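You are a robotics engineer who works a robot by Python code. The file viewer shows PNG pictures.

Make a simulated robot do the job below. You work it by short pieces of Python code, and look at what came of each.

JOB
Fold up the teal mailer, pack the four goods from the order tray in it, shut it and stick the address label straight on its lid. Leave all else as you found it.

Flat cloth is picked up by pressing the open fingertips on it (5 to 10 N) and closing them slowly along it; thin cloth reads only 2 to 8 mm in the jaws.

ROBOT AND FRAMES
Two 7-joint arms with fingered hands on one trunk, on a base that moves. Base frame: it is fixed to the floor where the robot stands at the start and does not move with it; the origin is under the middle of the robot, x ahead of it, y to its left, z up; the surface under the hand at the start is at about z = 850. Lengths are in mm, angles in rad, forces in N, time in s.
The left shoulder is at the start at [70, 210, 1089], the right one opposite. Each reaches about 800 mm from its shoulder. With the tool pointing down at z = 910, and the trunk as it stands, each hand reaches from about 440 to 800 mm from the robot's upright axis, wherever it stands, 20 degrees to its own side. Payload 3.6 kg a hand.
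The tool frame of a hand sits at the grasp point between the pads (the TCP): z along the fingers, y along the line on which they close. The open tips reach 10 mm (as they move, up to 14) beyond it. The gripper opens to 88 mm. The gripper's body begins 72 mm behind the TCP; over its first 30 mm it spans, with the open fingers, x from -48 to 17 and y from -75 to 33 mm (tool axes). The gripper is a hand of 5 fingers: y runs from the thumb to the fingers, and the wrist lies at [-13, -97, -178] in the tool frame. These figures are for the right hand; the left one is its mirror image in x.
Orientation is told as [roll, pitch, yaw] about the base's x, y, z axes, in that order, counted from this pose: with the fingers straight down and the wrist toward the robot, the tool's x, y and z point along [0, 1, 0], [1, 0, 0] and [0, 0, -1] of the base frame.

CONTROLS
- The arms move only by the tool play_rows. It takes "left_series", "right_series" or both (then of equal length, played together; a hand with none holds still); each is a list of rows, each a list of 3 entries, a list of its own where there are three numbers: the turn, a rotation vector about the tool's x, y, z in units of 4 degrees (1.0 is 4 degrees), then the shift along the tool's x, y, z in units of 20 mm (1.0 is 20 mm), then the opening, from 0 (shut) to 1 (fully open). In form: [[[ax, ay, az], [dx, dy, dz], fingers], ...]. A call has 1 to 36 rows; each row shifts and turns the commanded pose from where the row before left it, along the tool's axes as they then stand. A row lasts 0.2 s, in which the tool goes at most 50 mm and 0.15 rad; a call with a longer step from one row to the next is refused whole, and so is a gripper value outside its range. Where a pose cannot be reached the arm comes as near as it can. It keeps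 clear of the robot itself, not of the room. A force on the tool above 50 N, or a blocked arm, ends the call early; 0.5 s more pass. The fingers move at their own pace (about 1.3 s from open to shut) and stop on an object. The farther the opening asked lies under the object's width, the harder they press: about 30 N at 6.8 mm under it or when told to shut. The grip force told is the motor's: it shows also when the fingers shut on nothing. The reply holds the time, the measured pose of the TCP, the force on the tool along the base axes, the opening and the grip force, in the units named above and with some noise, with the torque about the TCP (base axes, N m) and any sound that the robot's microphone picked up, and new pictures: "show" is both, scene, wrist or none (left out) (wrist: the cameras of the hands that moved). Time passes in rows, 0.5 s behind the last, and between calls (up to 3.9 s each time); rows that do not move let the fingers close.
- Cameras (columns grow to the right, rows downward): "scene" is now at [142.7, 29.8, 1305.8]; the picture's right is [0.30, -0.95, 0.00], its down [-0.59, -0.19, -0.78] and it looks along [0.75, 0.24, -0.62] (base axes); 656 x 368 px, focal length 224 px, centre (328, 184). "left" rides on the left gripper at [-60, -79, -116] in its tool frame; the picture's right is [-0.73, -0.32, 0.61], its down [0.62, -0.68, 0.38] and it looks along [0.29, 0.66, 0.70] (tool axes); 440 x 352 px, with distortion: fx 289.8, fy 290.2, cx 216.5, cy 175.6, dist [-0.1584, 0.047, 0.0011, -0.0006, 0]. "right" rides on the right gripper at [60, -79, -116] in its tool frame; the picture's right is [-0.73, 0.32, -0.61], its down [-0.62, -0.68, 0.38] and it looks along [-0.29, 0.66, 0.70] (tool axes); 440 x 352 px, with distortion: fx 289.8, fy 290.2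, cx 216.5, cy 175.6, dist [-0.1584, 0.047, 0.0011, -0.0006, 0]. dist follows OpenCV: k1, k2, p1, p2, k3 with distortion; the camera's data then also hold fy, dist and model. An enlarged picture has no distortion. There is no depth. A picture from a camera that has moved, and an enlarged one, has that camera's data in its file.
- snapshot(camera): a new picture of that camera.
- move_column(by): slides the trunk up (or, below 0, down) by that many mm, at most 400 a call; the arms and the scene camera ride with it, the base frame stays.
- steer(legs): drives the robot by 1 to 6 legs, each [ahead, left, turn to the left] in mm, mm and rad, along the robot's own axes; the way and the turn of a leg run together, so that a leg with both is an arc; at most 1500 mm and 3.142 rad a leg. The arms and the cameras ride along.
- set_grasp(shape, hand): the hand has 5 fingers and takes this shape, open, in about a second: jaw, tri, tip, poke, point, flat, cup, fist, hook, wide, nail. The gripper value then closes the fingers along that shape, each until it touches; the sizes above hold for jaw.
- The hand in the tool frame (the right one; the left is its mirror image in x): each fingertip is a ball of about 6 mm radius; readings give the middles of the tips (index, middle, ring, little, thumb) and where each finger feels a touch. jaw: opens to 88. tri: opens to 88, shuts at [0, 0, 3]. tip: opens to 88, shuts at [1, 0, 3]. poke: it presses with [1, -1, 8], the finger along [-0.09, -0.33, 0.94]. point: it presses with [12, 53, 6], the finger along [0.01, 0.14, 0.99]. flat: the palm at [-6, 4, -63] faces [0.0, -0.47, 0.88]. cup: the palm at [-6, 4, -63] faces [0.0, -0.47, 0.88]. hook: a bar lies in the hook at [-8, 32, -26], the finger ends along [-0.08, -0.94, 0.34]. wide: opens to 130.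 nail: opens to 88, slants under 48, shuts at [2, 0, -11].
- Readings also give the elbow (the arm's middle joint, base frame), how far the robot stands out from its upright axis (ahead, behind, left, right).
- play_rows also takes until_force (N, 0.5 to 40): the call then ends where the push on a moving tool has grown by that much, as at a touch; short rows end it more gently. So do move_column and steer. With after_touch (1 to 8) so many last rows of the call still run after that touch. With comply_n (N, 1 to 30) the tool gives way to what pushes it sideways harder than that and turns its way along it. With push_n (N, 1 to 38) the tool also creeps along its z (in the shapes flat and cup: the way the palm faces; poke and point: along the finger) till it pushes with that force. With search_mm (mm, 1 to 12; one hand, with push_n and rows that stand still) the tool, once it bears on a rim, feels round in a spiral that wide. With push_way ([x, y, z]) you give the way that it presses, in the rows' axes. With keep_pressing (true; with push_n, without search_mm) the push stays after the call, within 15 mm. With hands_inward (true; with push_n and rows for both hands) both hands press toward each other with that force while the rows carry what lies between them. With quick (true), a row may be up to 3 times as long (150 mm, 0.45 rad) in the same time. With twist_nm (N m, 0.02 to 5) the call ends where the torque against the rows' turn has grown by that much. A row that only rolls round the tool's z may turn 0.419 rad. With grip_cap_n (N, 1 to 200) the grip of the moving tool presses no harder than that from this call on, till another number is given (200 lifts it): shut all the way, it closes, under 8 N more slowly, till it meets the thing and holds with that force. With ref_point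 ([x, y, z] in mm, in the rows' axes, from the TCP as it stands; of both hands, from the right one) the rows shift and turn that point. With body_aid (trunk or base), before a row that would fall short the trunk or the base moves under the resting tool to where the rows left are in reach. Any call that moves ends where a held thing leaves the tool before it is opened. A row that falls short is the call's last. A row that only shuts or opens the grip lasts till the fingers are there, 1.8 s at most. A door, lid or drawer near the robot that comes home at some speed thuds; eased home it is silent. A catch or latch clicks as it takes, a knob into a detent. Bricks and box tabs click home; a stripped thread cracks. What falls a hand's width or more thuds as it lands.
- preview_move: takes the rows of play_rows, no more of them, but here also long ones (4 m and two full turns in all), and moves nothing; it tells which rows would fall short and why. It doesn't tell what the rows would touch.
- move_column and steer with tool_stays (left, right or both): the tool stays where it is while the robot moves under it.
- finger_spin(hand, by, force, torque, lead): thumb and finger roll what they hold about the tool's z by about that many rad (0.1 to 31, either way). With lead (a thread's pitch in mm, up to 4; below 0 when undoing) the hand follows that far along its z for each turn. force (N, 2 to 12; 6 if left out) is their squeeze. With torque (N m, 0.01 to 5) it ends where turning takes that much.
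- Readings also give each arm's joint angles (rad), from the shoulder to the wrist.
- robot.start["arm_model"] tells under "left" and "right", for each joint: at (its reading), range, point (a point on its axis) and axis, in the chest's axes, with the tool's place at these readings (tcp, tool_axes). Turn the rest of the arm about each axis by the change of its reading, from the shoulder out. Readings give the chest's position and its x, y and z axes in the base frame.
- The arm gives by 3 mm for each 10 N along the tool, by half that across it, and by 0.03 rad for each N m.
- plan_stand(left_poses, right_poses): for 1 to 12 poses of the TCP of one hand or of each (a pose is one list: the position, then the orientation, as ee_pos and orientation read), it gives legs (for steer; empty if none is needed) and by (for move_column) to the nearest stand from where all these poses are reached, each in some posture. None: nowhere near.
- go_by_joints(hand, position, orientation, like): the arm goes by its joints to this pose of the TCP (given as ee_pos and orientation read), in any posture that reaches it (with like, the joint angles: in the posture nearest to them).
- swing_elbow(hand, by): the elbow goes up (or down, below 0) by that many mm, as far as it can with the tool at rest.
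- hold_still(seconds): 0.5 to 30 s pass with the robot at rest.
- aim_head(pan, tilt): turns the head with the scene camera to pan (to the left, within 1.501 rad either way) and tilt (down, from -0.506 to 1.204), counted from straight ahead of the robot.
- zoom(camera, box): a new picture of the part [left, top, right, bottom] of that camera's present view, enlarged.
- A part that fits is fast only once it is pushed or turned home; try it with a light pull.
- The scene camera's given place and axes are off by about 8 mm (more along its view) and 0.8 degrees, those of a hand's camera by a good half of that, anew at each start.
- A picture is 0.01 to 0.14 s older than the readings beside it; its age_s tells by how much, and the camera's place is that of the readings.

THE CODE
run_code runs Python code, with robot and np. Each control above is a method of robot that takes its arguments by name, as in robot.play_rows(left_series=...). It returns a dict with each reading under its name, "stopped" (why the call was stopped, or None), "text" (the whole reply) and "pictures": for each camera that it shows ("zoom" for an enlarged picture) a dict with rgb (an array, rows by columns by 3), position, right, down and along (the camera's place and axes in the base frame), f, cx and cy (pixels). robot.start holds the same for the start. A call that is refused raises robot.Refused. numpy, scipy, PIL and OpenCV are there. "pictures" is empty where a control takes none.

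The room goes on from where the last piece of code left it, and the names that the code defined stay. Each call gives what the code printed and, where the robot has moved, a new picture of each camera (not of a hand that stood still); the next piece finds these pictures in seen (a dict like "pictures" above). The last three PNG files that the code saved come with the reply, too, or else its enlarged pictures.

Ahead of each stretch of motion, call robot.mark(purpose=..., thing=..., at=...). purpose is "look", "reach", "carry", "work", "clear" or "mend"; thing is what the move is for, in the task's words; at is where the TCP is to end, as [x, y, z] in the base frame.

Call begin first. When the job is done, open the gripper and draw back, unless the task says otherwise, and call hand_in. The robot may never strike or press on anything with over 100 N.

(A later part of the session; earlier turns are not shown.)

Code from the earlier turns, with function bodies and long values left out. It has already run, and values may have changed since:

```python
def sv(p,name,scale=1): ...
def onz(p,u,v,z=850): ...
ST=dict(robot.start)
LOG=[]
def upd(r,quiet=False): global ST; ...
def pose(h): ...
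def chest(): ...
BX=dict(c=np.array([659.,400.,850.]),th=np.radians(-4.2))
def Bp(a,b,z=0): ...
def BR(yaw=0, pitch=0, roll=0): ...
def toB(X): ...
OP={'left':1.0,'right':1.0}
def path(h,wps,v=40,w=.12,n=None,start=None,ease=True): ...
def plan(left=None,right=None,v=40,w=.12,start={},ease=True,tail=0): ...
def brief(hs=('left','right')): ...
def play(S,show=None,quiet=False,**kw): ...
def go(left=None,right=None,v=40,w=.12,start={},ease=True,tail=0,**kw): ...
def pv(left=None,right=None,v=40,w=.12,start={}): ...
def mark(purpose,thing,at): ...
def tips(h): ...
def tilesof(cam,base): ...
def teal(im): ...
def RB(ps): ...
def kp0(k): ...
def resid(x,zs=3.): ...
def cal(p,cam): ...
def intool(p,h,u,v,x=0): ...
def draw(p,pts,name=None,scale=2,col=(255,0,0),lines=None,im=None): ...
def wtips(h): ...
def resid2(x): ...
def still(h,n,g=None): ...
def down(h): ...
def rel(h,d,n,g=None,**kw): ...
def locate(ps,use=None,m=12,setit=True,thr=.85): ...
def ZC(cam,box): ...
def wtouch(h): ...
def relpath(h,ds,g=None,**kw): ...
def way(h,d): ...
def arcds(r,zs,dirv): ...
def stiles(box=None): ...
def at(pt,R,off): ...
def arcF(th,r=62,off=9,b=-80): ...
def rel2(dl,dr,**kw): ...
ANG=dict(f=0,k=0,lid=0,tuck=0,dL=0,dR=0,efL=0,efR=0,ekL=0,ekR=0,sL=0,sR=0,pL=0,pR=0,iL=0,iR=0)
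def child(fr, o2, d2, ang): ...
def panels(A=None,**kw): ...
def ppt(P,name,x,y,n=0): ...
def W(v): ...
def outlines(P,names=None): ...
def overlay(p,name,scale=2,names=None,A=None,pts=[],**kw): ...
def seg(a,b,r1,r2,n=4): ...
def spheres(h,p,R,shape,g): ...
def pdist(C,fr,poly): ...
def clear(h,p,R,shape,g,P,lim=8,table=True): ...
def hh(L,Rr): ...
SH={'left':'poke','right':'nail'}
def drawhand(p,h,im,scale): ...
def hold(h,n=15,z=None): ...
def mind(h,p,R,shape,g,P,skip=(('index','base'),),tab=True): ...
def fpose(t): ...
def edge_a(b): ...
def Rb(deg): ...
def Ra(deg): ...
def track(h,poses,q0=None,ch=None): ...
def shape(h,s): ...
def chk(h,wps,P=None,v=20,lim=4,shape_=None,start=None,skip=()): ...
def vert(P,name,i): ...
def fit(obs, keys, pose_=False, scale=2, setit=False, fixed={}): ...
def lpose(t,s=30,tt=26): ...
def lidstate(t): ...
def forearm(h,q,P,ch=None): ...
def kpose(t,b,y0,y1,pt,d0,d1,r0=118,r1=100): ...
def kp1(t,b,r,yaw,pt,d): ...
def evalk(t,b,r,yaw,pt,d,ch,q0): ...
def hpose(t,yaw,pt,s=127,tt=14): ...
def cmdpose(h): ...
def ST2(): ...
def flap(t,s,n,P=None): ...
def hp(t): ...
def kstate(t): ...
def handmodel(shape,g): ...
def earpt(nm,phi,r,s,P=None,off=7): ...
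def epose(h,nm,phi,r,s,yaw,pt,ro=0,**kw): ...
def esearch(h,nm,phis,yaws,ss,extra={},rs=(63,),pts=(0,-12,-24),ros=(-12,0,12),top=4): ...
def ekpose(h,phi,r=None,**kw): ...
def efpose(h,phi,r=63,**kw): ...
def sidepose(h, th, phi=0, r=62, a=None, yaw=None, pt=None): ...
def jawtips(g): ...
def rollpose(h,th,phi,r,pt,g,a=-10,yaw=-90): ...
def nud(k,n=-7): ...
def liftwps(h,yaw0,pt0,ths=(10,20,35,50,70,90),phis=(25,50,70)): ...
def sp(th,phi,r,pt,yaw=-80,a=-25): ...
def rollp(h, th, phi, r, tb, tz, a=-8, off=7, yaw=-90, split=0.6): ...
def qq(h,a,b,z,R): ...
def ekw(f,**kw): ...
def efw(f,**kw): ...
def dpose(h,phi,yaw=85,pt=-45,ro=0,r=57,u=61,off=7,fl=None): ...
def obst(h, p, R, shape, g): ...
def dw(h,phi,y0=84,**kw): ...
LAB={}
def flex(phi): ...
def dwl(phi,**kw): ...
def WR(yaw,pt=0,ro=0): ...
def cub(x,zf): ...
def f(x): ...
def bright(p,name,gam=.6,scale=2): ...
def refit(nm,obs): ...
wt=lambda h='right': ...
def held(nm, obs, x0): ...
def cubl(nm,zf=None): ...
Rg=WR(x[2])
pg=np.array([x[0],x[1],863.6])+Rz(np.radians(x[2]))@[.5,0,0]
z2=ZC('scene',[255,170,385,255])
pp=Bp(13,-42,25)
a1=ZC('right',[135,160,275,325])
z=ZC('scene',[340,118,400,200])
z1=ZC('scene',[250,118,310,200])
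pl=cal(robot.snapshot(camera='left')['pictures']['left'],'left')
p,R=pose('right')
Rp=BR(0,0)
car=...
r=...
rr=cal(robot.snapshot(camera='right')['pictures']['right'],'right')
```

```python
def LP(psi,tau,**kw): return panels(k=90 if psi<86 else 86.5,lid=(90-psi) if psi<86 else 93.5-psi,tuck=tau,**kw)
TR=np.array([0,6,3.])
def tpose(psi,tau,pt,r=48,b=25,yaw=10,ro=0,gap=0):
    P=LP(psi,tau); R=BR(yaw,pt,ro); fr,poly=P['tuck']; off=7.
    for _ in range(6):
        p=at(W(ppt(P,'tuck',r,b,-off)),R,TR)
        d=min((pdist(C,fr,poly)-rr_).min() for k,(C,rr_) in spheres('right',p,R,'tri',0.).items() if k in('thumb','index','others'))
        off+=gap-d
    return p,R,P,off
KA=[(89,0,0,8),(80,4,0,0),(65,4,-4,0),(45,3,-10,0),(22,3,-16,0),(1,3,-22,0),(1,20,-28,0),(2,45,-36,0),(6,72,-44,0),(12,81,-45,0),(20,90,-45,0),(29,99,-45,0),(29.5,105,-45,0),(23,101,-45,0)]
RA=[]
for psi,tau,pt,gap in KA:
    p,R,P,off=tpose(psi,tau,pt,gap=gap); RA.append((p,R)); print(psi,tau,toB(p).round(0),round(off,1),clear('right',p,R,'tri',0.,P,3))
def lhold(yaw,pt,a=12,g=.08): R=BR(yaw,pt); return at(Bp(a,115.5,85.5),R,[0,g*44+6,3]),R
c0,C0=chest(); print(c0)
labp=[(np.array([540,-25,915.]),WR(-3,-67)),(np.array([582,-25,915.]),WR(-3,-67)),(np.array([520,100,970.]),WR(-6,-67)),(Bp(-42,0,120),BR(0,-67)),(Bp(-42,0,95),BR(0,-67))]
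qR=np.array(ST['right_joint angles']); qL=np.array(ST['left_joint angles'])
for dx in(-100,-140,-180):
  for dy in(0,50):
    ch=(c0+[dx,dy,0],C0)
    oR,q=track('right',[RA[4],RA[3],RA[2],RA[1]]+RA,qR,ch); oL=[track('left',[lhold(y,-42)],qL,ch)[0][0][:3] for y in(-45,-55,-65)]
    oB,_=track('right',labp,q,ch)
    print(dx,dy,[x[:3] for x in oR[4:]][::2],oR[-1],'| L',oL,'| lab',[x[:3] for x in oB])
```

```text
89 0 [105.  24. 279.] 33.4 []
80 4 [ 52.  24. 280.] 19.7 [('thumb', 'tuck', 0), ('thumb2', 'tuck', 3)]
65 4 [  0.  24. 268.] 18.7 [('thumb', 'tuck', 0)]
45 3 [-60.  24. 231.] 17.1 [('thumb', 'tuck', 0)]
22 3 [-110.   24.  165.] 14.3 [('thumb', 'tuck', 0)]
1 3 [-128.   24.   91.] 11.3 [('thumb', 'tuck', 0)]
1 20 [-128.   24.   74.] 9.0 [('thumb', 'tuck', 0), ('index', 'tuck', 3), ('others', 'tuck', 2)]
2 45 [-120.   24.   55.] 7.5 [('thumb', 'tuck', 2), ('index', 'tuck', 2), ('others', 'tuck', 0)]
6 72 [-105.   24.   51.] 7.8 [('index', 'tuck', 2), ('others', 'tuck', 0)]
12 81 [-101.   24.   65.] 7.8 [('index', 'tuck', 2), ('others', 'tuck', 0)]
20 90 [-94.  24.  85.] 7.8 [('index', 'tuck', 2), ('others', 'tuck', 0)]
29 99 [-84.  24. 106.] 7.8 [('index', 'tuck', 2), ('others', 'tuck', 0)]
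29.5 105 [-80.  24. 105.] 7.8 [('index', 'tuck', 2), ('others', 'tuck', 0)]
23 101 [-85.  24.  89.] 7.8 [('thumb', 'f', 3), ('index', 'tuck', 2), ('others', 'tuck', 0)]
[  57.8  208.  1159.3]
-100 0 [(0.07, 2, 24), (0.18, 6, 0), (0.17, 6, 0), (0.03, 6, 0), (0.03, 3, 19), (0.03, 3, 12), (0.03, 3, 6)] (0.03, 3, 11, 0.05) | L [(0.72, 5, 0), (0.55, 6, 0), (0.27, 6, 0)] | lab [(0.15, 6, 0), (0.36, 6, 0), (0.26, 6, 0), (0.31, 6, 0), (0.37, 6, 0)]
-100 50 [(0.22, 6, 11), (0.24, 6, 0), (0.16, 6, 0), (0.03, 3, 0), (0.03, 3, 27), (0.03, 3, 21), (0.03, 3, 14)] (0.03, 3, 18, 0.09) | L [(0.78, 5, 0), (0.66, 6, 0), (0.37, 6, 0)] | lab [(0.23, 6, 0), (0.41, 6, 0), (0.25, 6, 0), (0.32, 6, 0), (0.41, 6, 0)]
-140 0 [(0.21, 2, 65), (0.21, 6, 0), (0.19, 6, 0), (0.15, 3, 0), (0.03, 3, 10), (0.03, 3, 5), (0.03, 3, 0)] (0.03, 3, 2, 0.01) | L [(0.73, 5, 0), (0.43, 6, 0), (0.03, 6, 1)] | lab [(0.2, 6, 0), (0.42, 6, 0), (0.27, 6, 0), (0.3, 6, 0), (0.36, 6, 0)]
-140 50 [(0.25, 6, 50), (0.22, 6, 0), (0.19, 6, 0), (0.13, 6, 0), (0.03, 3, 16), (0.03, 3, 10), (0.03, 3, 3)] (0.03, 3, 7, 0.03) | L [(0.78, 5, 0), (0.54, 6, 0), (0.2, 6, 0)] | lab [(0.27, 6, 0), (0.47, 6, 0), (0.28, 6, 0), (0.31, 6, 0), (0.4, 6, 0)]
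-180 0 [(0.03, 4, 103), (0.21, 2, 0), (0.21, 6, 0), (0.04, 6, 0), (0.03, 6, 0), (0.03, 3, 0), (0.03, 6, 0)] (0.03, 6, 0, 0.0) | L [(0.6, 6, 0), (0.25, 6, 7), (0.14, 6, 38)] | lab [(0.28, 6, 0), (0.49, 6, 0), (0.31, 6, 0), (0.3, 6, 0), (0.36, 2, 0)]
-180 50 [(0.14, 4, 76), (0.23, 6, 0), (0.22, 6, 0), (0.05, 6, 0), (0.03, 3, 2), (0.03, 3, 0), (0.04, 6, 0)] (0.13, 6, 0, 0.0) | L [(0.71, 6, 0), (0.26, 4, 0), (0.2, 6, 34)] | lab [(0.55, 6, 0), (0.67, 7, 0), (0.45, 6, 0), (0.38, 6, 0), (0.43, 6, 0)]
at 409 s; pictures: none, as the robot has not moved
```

```python
def lidseq(y1,p1,b1,ro=0,y0=30):
    K=[(89,0,-8,8,-60,y0),(80,4,-8,0,-58,y0),(65,4,-10,0,-50,y0),(45,3,-12,0,-38,y0+5),(22,3,-16,0,-20,y0+10),(1,3,-22,0,b1,y0+12),(1,20,-28,0,b1,(y0+12+y1)/2),(2,45,(p1-28)/2,0,b1,y1),(6,72,p1,0,b1,y1),(12,81,p1,0,b1,y1),(20,90,p1,0,b1,y1),(29,99,p1,0,b1,y1),(29.5,105,p1,0,b1,y1),(23,101,p1,0,b1,y1)]
    out=[]
    for psi,tau,pt,gap,b,yaw in K:
        p,R,P,off=tpose(psi,tau,pt,b=b,yaw=yaw,gap=gap,ro=ro*min(1,tau/72)); out.append((p,R,P,off))
    return out
for y1,p1,b1,ro in[(25,-42,0,0),(35,-42,0,0),(35,-35,0,0),(30,-42,0,-10),(30,-36,0,12)]:
    S=lidseq(y1,p1,b1,ro); print(y1,p1,b1,ro,[round(s[3],1) for s in S[7:]],clear('right',*S[-2][:2],'tri',0.,S[-2][2],3),clear('right',*S[8][:2],'tri',0.,S[8][2],3))
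    for dx in(-70,-100,-130):
        ch=(c0+[dx,0,0],C0); sq=[s[:2] for s in S]
        oR,q=track('right',[sq[4],sq[3],sq[2],sq[1]]+sq,qR,ch)
        print('   ',dx,[(x[0],x[1],x[2]) for x in oR[4:]])
```

```text
25 -42 0 0 [np.float64(9.1), np.float64(9.9), np.float64(9.9), np.float64(10.0), np.float64(10.0), np.float64(10.1), np.float64(10.1)] [('others', 'tuck', 0)] [('others', 'tuck', 0)]
    -70 [(0.4, 6, 0), (0.37, 6, 0), (0.36, 6, 0), (0.38, 6, 0), (0.33, 4, 0), (0.31, 4, 0), (0.13, 6, 0), (0.11, 6, 0), (0.31, 6, 0), (0.34, 6, 0), (0.34, 6, 0), (0.32, 6, 0), (0.35, 6, 0), (0.4, 6, 0)]
    -100 [(0.4, 6, 0), (0.38, 6, 0), (0.38, 6, 0), (0.4, 6, 0), (0.42, 6, 0), (0.41, 6, 0), (0.22, 6, 0), (0.11, 6, 0), (0.26, 6, 0), (0.3, 6, 0), (0.31, 6, 0), (0.31, 6, 0), (0.34, 6, 0), (0.39, 6, 0)]
    -130 [(0.4, 6, 0), (0.38, 6, 0), (0.39, 6, 0), (0.42, 6, 0), (0.46, 6, 0), (0.48, 6, 0), (0.3, 6, 0), (0.19, 6, 0), (0.32, 6, 0), (0.34, 6, 0), (0.35, 6, 0), (0.34, 6, 0), (0.37, 6, 0), (0.4, 6, 0)]
35 -42 0 0 [np.float64(10.0), np.float64(11.2), np.float64(11.3), np.float64(11.3), np.float64(11.3), np.float64(11.4), np.float64(11.5)] [('others', 'tuck', 0)] [('others', 'tuck', 0)]
    -70 [(0.4, 6, 0), (0.37, 6, 0), (0.36, 6, 0), (0.38, 6, 0), (0.33, 4, 0), (0.31, 4, 0), (0.25, 6, 0), (0.25, 6, 0), (0.39, 6, 0), (0.39, 4, 0), (0.37, 4, 0), (0.36, 4, 0), (0.37, 4, 0), (0.38, 4, 0)]
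    -100 [(0.4, 6, 0), (0.38, 6, 0), (0.38, 6, 0), (0.4, 6, 0), (0.42, 6, 0), (0.41, 6, 0), (0.34, 6, 0), (0.34, 6, 0), (0.46, 6, 0), (0.47, 6, 0), (0.46, 6, 0), (0.45, 6, 0), (0.47, 6, 0), (0.48, 4, 0)]
    -130 [(0.4, 6, 0), (0.38, 6, 0), (0.39, 6, 0), (0.42, 6, 0), (0.46, 6, 0), (0.48, 6, 0), (0.42, 6, 0), (0.42, 6, 0), (0.54, 6, 0), (0.54, 6, 0), (0.53, 6, 0), (0.52, 6, 0), (0.54, 6, 0), (0.56, 6, 0)]
35 -35 0 0 [np.float64(10.0), np.float64(11.1), np.float64(11.2), np.float64(11.3), np.float64(11.3), np.float64(11.4), np.float64(11.5)] [('others', 'tuck', 0)] [('others', 'tuck', 0)]
    -70 [(0.4, 6, 0), (0.37, 6, 0), (0.36, 6, 0), (0.38, 6, 0), (0.33, 4, 0), (0.31, 4, 0), (0.25, 6, 0), (0.23, 6, 0), (0.31, 6, 0), (0.31, 6, 0), (0.3, 6, 0), (0.28, 6, 0), (0.3, 6, 0), (0.32, 6, 0)]
    -100 [(0.4, 6, 0), (0.38, 6, 0), (0.38, 6, 0), (0.4, 6, 0), (0.42, 6, 0), (0.41, 6, 0), (0.34, 6, 0), (0.31, 6, 0), (0.39, 6, 0), (0.39, 6, 0), (0.37, 6, 0), (0.36, 6, 0), (0.38, 6, 0), (0.39, 6, 0)]
    -130 [(0.4, 6, 0), (0.38, 6, 0), (0.39, 6, 0), (0.42, 6, 0), (0.46, 6, 0), (0.48, 6, 0), (0.42, 6, 0), (0.4, 6, 0), (0.47, 6, 0), (0.47, 6, 0), (0.45, 6, 0), (0.44, 6, 0), (0.46, 6, 0), (0.47, 6, 0)]
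30 -42 0 -10 [np.float64(8.6), np.float64(9.1), np.float64(9.3), np.float64(9.3), np.float64(9.3), np.float64(9.5), np.float64(9.6)] [('others', 'tuck', 0)] [('others', 'tuck', 0)]
    -70 [(0.41, 6, 0), (0.37, 6, 0), (0.36, 6, 0), (0.38, 6, 0), (0.33, 4, 0), (0.31, 4, 0), (0.13, 6, 0), (0.1, 6, 0), (0.26, 6, 0), (0.32, 6, 0), (0.33, 6, 0), (0.32, 6, 0), (0.34, 6, 0), (0.39, 6, 0)]
    -100 [(0.4, 6, 0), (0.37, 6, 0), (0.37, 6, 0), (0.4, 6, 0), (0.41, 6, 0), (0.4, 6, 0), (0.22, 6, 0), (0.1, 6, 0), (0.2, 6, 0), (0.26, 6, 0), (0.29, 6, 0), (0.29, 6, 0), (0.33, 6, 0), (0.38, 6, 0)]
    -130 [(0.4, 6, 0), (0.37, 6, 0), (0.39, 6, 0), (0.42, 6, 0), (0.46, 6, 0), (0.47, 6, 0), (0.3, 6, 0), (0.18, 6, 0), (0.25, 6, 0), (0.29, 6, 0), (0.31, 6, 0), (0.31, 6, 0), (0.34, 6, 0), (0.38, 6, 0)]
30 -36 0 12 [np.float64(10.6), np.float64(12.0), np.float64(12.0), np.float64(12.0), np.float64(12.0), np.float64(15.3), np.float64(17.6)] [('others', 'lid', 0), ('others', 'tuck', 0)] [('others', 'tuck', 0)]
    -70 [(0.4, 6, 0), (0.37, 6, 0), (0.37, 6, 0), (0.38, 6, 0), (0.33, 4, 0), (0.31, 4, 0), (0.27, 6, 0), (0.28, 6, 0), (0.4, 4, 0), (0.38, 4, 0), (0.37, 4, 0), (0.36, 4, 0), (0.37, 4, 0), (0.37, 4, 0)]
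    -100 [(0.4, 6, 0), (0.38, 6, 0), (0.38, 6, 0), (0.41, 6, 0), (0.42, 6, 0), (0.42, 4, 0), (0.35, 6, 0), (0.37, 6, 0), (0.49, 4, 0), (0.48, 4, 0), (0.47, 4, 0), (0.47, 4, 0), (0.47, 4, 0), (0.47, 4, 0)]
    -130 [(0.4, 6, 0), (0.38, 6, 0), (0.39, 6, 0), (0.43, 6, 0), (0.47, 6, 0), (0.49, 6, 0), (0.44, 6, 0), (0.45, 6, 0), (0.6, 4, 0), (0.59, 4, 0), (0.58, 4, 0), (0.58, 4, 0), (0.59, 4, 0), (0.58, 4, 0)]
at 409 s; pictures: none, as the robot has not moved
```

```python
import inspect
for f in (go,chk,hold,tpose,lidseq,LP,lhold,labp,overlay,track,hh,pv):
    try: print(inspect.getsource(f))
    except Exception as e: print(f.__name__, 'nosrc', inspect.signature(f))
print(ANG); print(BX)
print(toB(pose('right')[0]), OP, SH)
```

```text
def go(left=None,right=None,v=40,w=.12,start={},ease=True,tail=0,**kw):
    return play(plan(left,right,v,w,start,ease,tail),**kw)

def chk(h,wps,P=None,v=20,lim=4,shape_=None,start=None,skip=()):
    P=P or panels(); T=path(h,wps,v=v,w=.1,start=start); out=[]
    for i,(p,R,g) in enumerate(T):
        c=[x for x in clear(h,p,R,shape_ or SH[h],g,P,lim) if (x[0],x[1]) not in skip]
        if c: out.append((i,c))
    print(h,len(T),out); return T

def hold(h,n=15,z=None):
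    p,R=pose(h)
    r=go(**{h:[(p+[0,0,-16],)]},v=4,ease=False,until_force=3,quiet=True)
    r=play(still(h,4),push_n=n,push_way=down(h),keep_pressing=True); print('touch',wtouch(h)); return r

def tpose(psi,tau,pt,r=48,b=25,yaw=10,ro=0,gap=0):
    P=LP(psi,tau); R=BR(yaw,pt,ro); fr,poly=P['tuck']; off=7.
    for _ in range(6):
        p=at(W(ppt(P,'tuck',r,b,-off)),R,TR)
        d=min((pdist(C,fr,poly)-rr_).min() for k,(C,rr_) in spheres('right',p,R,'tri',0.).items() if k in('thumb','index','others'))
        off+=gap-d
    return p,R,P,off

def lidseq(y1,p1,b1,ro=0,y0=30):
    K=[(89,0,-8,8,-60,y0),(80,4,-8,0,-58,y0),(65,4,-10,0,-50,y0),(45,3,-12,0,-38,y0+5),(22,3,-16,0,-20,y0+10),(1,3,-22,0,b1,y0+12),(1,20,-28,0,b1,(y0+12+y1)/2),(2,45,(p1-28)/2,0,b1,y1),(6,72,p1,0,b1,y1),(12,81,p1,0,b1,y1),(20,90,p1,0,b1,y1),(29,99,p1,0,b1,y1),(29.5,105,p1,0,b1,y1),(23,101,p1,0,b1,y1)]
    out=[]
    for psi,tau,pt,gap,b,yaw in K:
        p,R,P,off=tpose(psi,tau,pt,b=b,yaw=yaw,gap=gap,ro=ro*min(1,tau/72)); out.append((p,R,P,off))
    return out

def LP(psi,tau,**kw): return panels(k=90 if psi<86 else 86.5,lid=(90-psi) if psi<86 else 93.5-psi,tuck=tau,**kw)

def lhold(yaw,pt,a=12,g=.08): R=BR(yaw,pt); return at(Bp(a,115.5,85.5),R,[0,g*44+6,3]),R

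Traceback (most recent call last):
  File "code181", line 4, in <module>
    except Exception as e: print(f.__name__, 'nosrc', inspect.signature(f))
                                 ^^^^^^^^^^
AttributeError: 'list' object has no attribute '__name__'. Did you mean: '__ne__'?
at 409 s; pictures: none, as the robot has not moved
```

```python
print(labp)
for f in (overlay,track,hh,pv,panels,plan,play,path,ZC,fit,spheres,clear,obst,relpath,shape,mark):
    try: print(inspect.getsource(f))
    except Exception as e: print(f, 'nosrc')
print(ANG); print(BX)
print(toB(pose('right')[0]), OP, SH)
```

```text
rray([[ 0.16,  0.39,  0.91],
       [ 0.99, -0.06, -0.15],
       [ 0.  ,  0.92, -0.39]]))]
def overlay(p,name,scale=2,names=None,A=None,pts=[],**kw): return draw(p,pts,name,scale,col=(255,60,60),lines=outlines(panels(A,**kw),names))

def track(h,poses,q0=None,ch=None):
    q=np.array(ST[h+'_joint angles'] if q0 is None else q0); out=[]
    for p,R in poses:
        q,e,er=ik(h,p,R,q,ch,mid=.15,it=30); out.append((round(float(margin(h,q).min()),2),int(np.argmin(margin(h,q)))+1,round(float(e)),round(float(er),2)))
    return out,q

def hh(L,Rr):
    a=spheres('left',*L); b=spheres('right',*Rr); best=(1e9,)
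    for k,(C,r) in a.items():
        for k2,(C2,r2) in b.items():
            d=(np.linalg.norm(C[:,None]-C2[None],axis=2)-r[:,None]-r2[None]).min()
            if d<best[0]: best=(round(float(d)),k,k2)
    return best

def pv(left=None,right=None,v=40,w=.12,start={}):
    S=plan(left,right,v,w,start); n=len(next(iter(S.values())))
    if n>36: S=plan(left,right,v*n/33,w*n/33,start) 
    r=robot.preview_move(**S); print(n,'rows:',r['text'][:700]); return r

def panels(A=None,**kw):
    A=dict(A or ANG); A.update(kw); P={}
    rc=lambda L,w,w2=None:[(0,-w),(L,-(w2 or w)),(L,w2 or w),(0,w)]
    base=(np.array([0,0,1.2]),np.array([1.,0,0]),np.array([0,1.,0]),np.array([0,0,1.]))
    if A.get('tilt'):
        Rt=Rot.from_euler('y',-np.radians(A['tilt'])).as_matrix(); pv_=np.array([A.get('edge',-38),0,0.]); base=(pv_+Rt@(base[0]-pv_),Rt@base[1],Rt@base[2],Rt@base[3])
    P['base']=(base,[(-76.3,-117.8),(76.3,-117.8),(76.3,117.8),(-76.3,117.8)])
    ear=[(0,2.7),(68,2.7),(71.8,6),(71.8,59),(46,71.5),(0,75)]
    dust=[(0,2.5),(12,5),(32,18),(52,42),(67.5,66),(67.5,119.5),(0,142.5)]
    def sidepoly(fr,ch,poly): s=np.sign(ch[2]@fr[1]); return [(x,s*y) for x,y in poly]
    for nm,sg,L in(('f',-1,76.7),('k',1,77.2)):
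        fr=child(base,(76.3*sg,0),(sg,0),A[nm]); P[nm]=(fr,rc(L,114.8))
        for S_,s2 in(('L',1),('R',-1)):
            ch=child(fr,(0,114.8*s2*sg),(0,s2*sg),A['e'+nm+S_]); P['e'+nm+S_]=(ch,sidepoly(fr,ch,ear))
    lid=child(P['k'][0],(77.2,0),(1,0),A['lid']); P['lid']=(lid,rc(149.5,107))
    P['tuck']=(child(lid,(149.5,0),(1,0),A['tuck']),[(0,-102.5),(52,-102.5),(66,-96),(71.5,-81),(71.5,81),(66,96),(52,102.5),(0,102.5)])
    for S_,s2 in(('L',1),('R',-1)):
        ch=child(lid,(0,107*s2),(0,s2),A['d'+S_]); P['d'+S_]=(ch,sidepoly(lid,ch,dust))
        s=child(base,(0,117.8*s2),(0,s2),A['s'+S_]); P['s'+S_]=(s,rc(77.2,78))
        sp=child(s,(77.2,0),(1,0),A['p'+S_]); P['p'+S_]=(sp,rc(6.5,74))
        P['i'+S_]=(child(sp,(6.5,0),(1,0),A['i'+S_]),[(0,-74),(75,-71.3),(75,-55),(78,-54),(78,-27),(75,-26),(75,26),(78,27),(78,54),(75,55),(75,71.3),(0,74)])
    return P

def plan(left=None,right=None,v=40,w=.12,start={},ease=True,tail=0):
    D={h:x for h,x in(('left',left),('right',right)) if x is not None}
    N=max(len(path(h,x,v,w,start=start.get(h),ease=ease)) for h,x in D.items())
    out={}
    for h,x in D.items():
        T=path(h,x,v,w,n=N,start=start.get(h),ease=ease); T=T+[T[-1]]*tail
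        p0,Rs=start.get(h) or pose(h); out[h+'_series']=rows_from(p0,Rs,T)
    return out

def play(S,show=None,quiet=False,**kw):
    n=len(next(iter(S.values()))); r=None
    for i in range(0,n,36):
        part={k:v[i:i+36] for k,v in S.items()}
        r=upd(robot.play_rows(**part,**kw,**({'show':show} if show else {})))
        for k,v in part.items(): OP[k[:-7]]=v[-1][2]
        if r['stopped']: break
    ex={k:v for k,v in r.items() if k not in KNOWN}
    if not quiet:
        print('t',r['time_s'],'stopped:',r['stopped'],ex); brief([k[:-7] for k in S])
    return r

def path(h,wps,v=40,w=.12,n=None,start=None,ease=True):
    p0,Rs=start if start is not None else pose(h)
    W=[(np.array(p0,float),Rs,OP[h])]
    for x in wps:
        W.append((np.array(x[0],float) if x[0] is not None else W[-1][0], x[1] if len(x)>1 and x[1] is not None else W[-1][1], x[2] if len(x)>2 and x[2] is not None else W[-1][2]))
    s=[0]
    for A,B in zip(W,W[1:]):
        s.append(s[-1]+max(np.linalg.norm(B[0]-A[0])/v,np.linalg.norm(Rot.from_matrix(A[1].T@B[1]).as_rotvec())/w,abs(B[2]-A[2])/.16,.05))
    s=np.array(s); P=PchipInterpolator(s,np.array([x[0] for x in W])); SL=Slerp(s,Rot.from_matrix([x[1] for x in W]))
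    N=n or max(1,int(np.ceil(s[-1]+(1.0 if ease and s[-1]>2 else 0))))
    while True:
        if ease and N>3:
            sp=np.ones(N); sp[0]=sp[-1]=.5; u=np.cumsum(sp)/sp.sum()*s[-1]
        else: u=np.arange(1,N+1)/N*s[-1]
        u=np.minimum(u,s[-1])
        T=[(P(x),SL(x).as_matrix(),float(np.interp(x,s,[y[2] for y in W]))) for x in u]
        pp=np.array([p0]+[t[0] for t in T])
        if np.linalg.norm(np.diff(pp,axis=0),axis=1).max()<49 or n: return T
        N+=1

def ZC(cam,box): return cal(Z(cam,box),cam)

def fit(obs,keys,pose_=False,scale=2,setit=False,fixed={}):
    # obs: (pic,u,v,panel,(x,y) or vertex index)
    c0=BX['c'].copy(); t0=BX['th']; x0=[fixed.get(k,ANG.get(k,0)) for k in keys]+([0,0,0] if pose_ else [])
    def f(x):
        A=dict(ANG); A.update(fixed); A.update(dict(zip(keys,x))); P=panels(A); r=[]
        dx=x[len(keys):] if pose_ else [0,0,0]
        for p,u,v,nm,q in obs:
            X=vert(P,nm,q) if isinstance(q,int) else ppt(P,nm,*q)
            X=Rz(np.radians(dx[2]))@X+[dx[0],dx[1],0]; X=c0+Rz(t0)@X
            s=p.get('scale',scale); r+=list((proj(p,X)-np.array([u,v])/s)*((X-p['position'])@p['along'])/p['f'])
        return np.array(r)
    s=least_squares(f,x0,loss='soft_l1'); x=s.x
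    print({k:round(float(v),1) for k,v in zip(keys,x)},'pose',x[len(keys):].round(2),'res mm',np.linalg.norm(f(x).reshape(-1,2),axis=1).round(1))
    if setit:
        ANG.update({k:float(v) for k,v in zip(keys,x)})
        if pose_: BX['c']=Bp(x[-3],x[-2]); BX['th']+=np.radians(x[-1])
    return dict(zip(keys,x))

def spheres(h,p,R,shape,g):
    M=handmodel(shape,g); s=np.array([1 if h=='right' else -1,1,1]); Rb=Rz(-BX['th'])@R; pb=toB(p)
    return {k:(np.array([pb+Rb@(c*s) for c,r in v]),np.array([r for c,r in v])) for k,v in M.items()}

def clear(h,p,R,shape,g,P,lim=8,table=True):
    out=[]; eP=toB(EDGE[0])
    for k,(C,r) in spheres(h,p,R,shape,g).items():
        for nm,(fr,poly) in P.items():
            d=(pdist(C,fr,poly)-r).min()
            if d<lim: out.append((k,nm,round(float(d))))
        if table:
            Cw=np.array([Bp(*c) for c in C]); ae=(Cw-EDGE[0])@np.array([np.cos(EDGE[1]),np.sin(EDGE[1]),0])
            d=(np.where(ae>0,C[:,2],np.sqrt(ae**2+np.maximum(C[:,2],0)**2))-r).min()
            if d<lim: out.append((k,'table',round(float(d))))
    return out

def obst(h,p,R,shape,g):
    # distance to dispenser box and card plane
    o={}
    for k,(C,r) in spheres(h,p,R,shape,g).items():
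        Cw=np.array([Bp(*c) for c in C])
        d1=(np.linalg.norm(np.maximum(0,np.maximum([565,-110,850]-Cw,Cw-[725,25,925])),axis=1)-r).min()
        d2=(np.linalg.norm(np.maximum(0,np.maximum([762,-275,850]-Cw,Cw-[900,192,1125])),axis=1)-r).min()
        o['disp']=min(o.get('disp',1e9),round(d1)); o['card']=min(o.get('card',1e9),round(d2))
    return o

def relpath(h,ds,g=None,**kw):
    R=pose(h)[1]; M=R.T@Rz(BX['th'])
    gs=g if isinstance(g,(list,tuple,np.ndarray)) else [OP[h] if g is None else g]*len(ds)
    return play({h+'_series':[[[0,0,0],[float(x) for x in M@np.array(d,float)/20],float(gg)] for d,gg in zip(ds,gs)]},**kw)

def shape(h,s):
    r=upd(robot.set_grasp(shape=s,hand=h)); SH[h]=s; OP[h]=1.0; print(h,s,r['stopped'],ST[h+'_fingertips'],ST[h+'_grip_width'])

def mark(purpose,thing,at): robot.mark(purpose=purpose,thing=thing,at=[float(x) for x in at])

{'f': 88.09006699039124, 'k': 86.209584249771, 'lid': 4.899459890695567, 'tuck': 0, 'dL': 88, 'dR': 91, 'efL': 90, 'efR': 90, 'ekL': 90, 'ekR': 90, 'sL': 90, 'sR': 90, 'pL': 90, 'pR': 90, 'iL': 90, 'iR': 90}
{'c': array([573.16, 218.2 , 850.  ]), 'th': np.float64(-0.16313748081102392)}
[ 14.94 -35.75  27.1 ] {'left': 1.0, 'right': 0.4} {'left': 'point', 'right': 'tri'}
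at 409 s; pictures: none, as the robot has not moved
```

```python
print(ST['right_grip_width'], wtouch('right'))
R=BR(0,0)
wps=[(Bp(12,-37,62),R,.72),(Bp(2,-44,100),R,.72),(Bp(-45,-62,112),BR(5,-4),.5)]
OP0=OP['right']; OP['right']=.72
chk('right',wps,lim=5); OP['right']=OP0
for pose_ in lidseq(32,-42,0): print(toB(pose_[0]).round(), pose_[3].round(1))
```

```text
47.0 [array([ 41. , -29.1,  23.5]), array([ 41.4, -43.9,  24.1]), None, None, array([-11.9, -35.1,  23.8])]
right 8 []
[107. -63. 278.] 35.0
[ 53. -61. 279.] 20.2
[  0. -53. 267.] 18.0
[-60. -42. 230.] 16.0
[-108.  -24.  164.] 13.4
[-127.   -4.   91.] 11.4
[-127.   -4.   74.] 9.7
[-120.   -4.   57.] 9.8
[-107.   -3.   53.] 10.8
[-103.   -3.   67.] 10.9
[-96.  -3.  86.] 10.9
[-87.  -3. 108.] 10.9
[-82.  -3. 107.] 11.0
[-88.  -3.  90.] 11.1
at 409 s; pictures: none, as the robot has not moved
```

```python
wps=[(Bp(12,-37,62),R,.72),(Bp(2,-44,105),R,.72),(Bp(-10,-52,170),BR(15,-4),.45),(Bp(-5,-58,230),BR(26,-7),.15)]
OP0=OP['right']; OP['right']=.72
chk('right',wps,lim=6); OP['right']=OP0
mark('clear','battery',wps[-1][0])
r=play({'right_series':[[[0,0,0],[0,0,0],.72]]*2},grip_cap_n=200)
r=go(right=wps,v=30)
```

```text
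right 12 []
t 410.5 stopped: None {'left_mean force': [0.2, 0.13, 0.17], 'right_mean force': [0.45, -0.03, 0.6], "right joints allow a turn about the tool's z of": [1.222, -1.047]}
r B [ 14.8 -36.9  25.8] rpy [ 0.3  0.5 -0.2] F [-0.1  0.6  0.1] w 64.6 g 0.1 mar [1.2  0.64 0.43 0.75 1.9  0.26 1.07] {}
t 412.7 stopped: None {"right joints allow a turn about the tool's z of": [1.745, -2.094]}
r B [ -2.  -56.1 229.6] rpy [-0.3 -7.1 26. ] F [-0.4  0.1  0.2] w 16.0 g 14.2 mar [0.8  0.95 0.62 0.48 1.63 0.4  1.67] {}
at 413 s; pictures: scene, right
```

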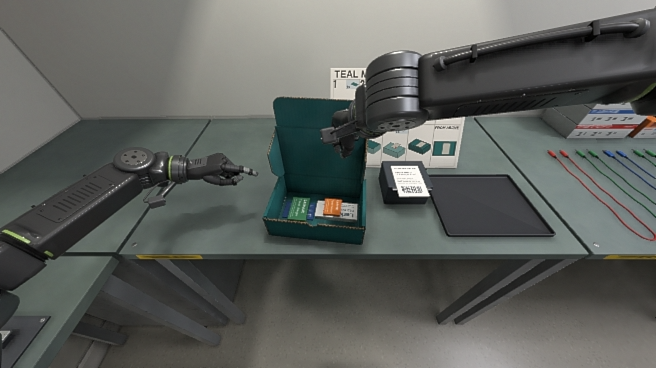

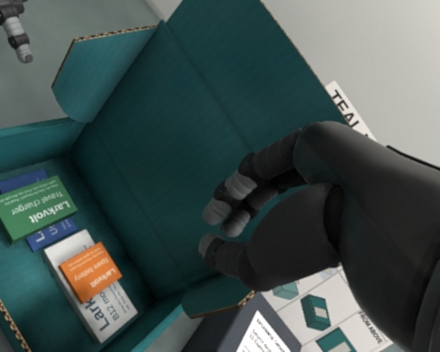

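```python
p=ZC('scene',[250,90,390,260]); overlay(p,'a.png',names=['f','k','lid','tuck','dL','dR','pL','pR']); PB=p
LAB['s4']=ZC('scene',[370,150,450,215]); sv(LAB['s4'],'b.png',2)
sv(PB,'c.png',2)
print({k:(v['position'].round(),v['rgb'].shape,round(v['f'])) for k,v in LAB.items()})
```

```text
{'r1': (array([486., -98., 999.]), (352, 440, 3), 290), 's1': (array([ 204.,  204., 1344.]), (368, 656, 3), 1828), 's2': (array([ 206.,  203., 1344.]), (368, 656, 3), 1524), 'r2': (array([501., -79., 994.]), (352, 440, 3), 290), 's3': (array([ 207.,  203., 1356.]), (368, 656, 3), 1524), 's4': (array([ 207.,  204., 1356.]), (368, 656, 3), 1266)}
at 413 s; pictures: a.png, b.png, c.png
```

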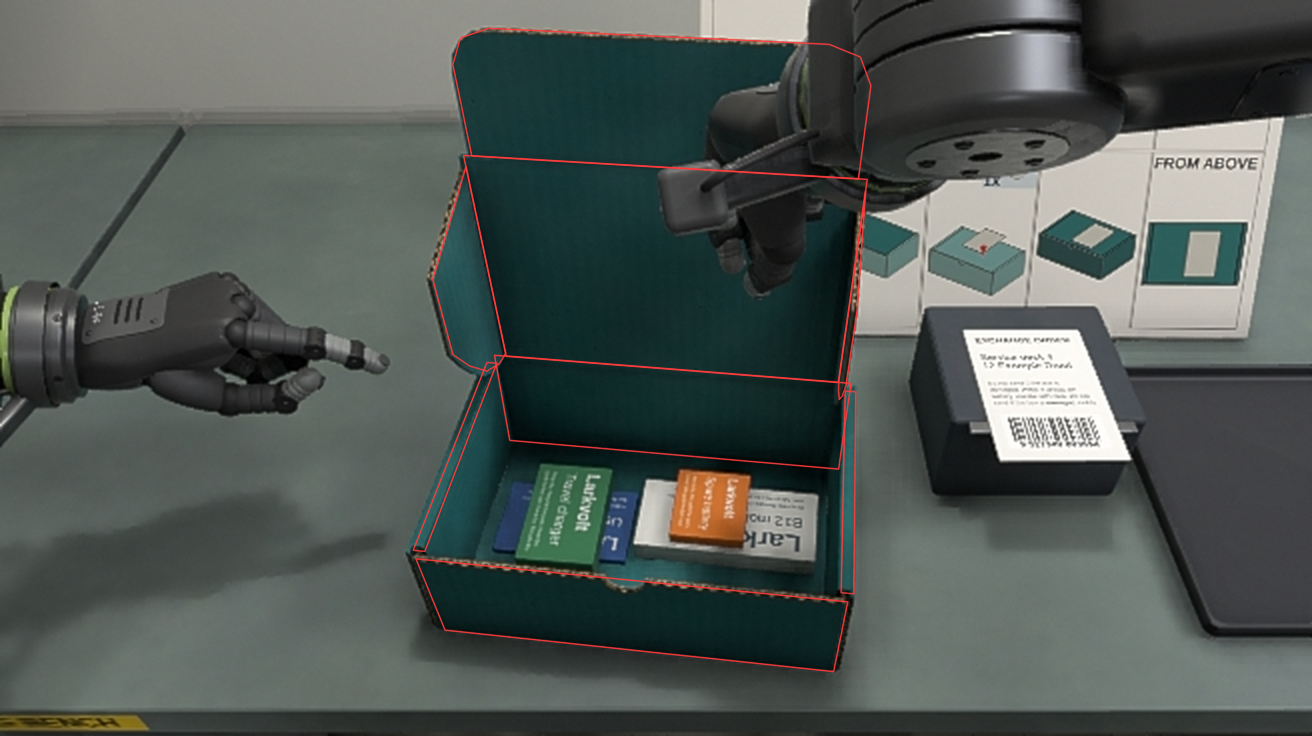

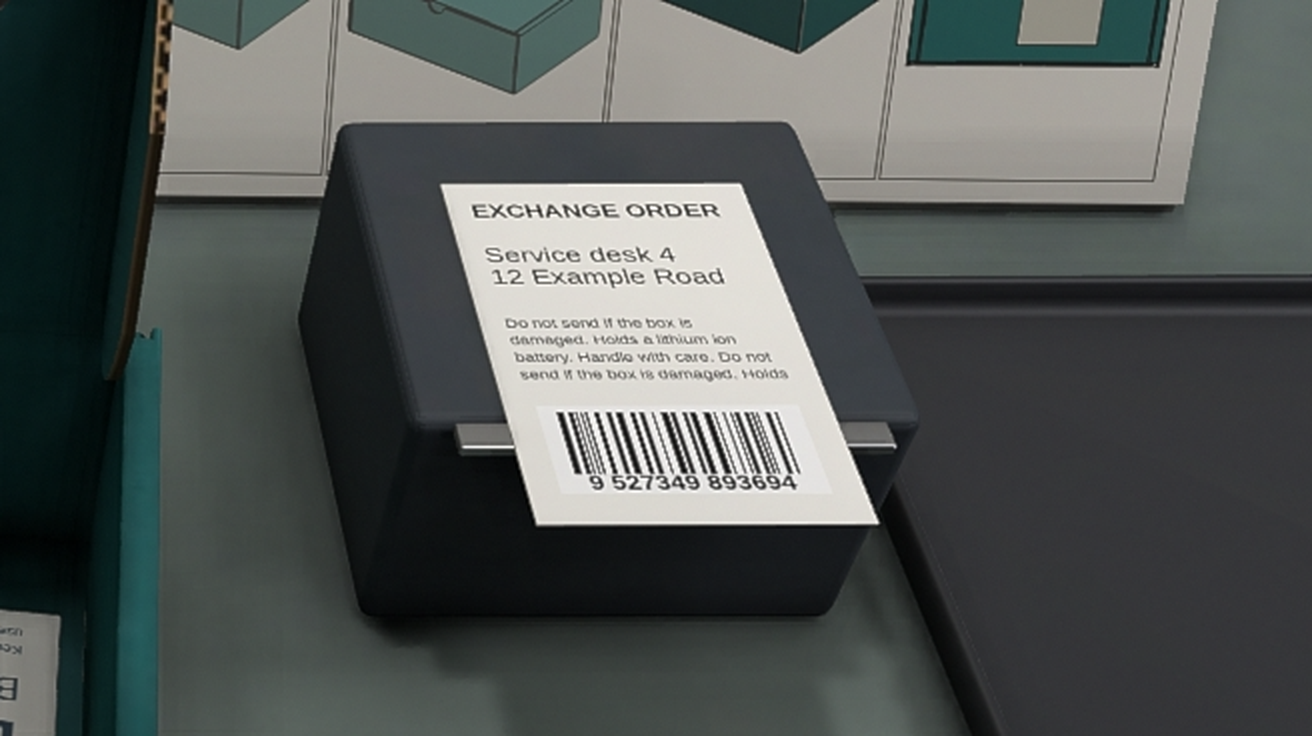

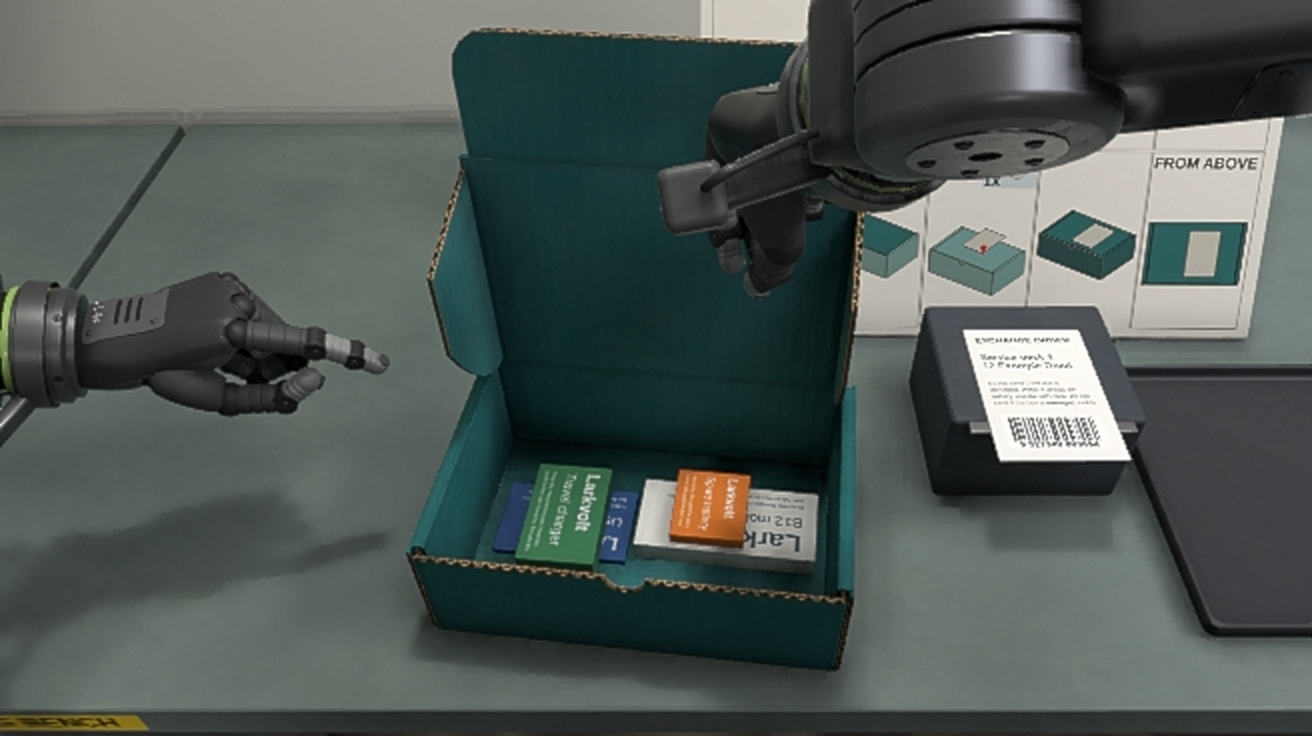

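```python
ch=chest(); print(ch)
import copy
def chshift(dx,dz=0):
    c=chest(); return (c[0]+np.array([dx,0,dz]),)+tuple(c[1:])
seq=lidseq(32,-42,0)
p0,R0_=pose('right')
pre=[(Bp(20,-60,300),BR(30,-8)),(Bp(70,-62,328),BR(30,-8)),(Bp(107,-63,312),BR(30,-8))]
for dx in(-80,-100,-120):
    o,q=track('right',[(p0,R0_)]+pre+[(s[0],s[1]) for s in seq],ch=chshift(dx)); print(dx,o)
    for yaw in(-55,-62):
        o,q=track('left',[pose('left'),lhold(yaw,-42)],ch=chshift(dx)); print('  L',yaw,o)
for yaw in(-55,-62):
    pl,Rl=lhold(yaw,-42)
    print(yaw,toB(pl).round(1),[hh((pl,Rl,'tip',.08),(s[0],s[1],'tri',0.))[0] for s in seq])
    for psi in(89,70,50,30,15,5,0): print(psi,clear('left',pl,Rl,'tip',.08,LP(psi,0),lim=6))
```

```text
(array([  57.2,  208.1, 1158.1]), array([[ 1.  ,  0.04,  0.  ],
       [-0.04,  1.  ,  0.  ],
       [-0.  , -0.  ,  1.  ]]))
-80 [(0.41, 6, 0, 0.0), (0.37, 6, 0, 0.0), (0.34, 6, 0, 0.0), (0.36, 6, 0, 0.0), (0.4, 6, 0, 0.0), (0.37, 6, 0, 0.0), (0.37, 6, 0, 0.0), (0.39, 6, 0, 0.0), (0.37, 4, 0, 0.0), (0.35, 4, 0, 0.0), (0.25, 6, 0, 0.0), (0.21, 6, 0, 0.0), (0.35, 6, 0, 0.0), (0.37, 6, 0, 0.0), (0.36, 6, 0, 0.0), (0.35, 6, 0, 0.0), (0.38, 6, 0, 0.0), (0.42, 6, 0, 0.0)]
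  L -55 [(0.15, 6, 0, 0.0), (0.56, 6, 0, 0.0)]
  L -62 [(0.15, 6, 0, 0.0), (0.37, 6, 0, 0.0)]
-100 [(0.43, 6, 0, 0.0), (0.38, 6, 0, 0.0), (0.34, 6, 0, 0.0), (0.36, 6, 0, 0.0), (0.4, 6, 0, 0.0), (0.37, 6, 0, 0.0), (0.37, 6, 0, 0.0), (0.4, 6, 0, 0.0), (0.42, 6, 0, 0.0), (0.41, 6, 0, 0.0), (0.3, 6, 0, 0.0), (0.27, 6, 0, 0.0), (0.39, 6, 0, 0.0), (0.4, 6, 0, 0.0), (0.4, 6, 0, 0.0), (0.39, 6, 0, 0.0), (0.41, 6, 0, 0.0), (0.44, 6, 0, 0.0)]
  L -55 [(0.08, 6, 0, 0.0), (0.51, 6, 0, 0.0)]
  L -62 [(0.08, 6, 0, 0.0), (0.32, 6, 0, 0.0)]
-120 [(0.45, 6, 0, 0.0), (0.38, 6, 0, 0.0), (0.34, 6, 0, 0.0), (0.34, 6, 0, 0.0), (0.39, 6, 0, 0.0), (0.37, 6, 0, 0.0), (0.38, 6, 0, 0.0), (0.42, 6, 0, 0.0), (0.45, 6, 0, 0.0), (0.46, 6, 0, 0.0), (0.36, 6, 0, 0.0), (0.32, 6, 0, 0.0), (0.44, 6, 0, 0.0), (0.45, 6, 0, 0.0), (0.44, 6, 0, 0.0), (0.43, 6, 0, 0.0), (0.45, 6, 0, 0.0), (0.48, 6, 0, 0.0)]
  L -55 [(0.03, 6, 0, 0.0), (0.49, 5, 0, 0.0)]
  L -62 [(0.03, 6, 0, 0.0), (0.33, 6, 0, 0.0)]
-55 [  6.8 122.9  81.4] [248, 228, 205, 182, 164, 155, 159, 160, 153, 148, 142, 136, 133, 136]
89 [('thumb', 'sL', 2), ('thumb', 'pL', 3), ('index', 'sL', 1), ('index', 'pL', 0), ('index', 'iL', 2)]
70 [('thumb', 'sL', 2), ('thumb', 'pL', 3), ('index', 'sL', 1), ('index', 'pL', 0), ('index', 'iL', 2)]
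50 [('thumb', 'sL', 2), ('thumb', 'pL', 3), ('index', 'dL', 0), ('index', 'sL', 1), ('index', 'pL', 0), ('index', 'iL', 2)]
30 [('thumb', 'sL', 2), ('thumb', 'pL', 3), ('index', 'dL', 1), ('index', 'sL', 1), ('index', 'pL', 0), ('index', 'iL', 2)]
15 [('thumb', 'sL', 2), ('thumb', 'pL', 3), ('index', 'lid', 6), ('index', 'dL', 1), ('index', 'sL', 1), ('index', 'pL', 0), ('index', 'iL', 2)]
5 [('thumb', 'sL', 2), ('thumb', 'pL', 3), ('index', 'lid', 2), ('index', 'dL', 2), ('index', 'sL', 1), ('index', 'pL', 0), ('index', 'iL', 2)]
0 [('thumb', 'sL', 2), ('thumb', 'pL', 3), ('index', 'lid', 5), ('index', 'dL', 5), ('index', 'sL', 1), ('index', 'pL', 0), ('index', 'iL', 2)]
-62 [  7.7 123.5  81.4] [247, 230, 208, 186, 169, 157, 161, 162, 153, 148, 142, 137, 134, 136]
89 [('thumb', 'sL', 3), ('thumb', 'pL', 4), ('index', 'sL', 1), ('index', 'pL', 0), ('index', 'iL', 2)]
70 [('thumb', 'sL', 3), ('thumb', 'pL', 4), ('index', 'sL', 1), ('index', 'pL', 0), ('index', 'iL', 2)]
50 [('thumb', 'sL', 3), ('thumb', 'pL', 4), ('index', 'dL', 0), ('index', 'sL', 1), ('index', 'pL', 0), ('index', 'iL', 2)]
30 [('thumb', 'sL', 3), ('thumb', 'pL', 4), ('index', 'dL', 1), ('index', 'sL', 1), ('index', 'pL', 0), ('index', 'iL', 2)]
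15 [('thumb', 'sL', 3), ('thumb', 'pL', 4), ('index', 'lid', 6), ('index', 'dL', 1), ('index', 'sL', 1), ('index', 'pL', 0), ('index', 'iL', 2)]
5 [('thumb', 'sL', 3), ('thumb', 'pL', 4), ('index', 'lid', 2), ('index', 'dL', 2), ('index', 'sL', 1), ('index', 'pL', 0), ('index', 'iL', 2)]
0 [('thumb', 'sL', 3), ('thumb', 'pL', 4), ('index', 'lid', 5), ('index', 'dL', 5), ('index', 'sL', 1), ('index', 'pL', 0), ('index', 'iL', 2)]
at 413 s; pictures: none, as the robot has not moved
```

```python
mark('reach','teal mailer (lid)',pose('right')[0])
r=upd(robot.steer(legs=[[-100,0,0]],tool_stays='both')); print(r['stopped'], r['text'][:400]); brief(['left','right']); print(chest()[0])
p=ZC('scene',[255,75,385,225]); overlay(p,'a.png',names=['f','k','lid','tuck','dL','dR','pL','pR']); PB=p; sv(p,'c.png',2)
```

```text
None time_s: 415.4
left_ee_pos: [603.4, 412.2, 956.0]
left_orientation: [-0.002, -0.625, -1.331]
left_force: [1.2, 0.0, 0.2]
left_ft_torque: [0.04, -0.01, 0.01]
left_grip_width: 0.0
left_grasp_force: 0.0
left_shape: point
left_fingertips: [[-11.2, 52.5, 0.4], [8.0, -5.5, -48.0], [20.7, -7.7, -53.7], [31.3, -8.0, -56.3], [-15.6, 26.1, -23.0]]
left_joint angles: [1.152, 0.667, -0.993, 0.773, 2.395, -1.28
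l B [ -1.7 196.3 106. ] rpy [ -0.1 -35.8 -66.9] F [1.2 0.2 0.2] w 0.0 g 0.0 mar [1.82 1.07 1.57 0.74 0.47 0.13 1.49] {}
r B [ -1.8 -55.7 228.8] rpy [-0.3 -7.  25.9] F [-0.5 -0.1 -0.4] w 12.9 g 0.1 mar [0.93 0.84 0.63 0.9  1.52 0.51 1.98] {}
[ -41.8  211.1 1157.3]
at 415 s; pictures: scene, right, a.png, c.png
```

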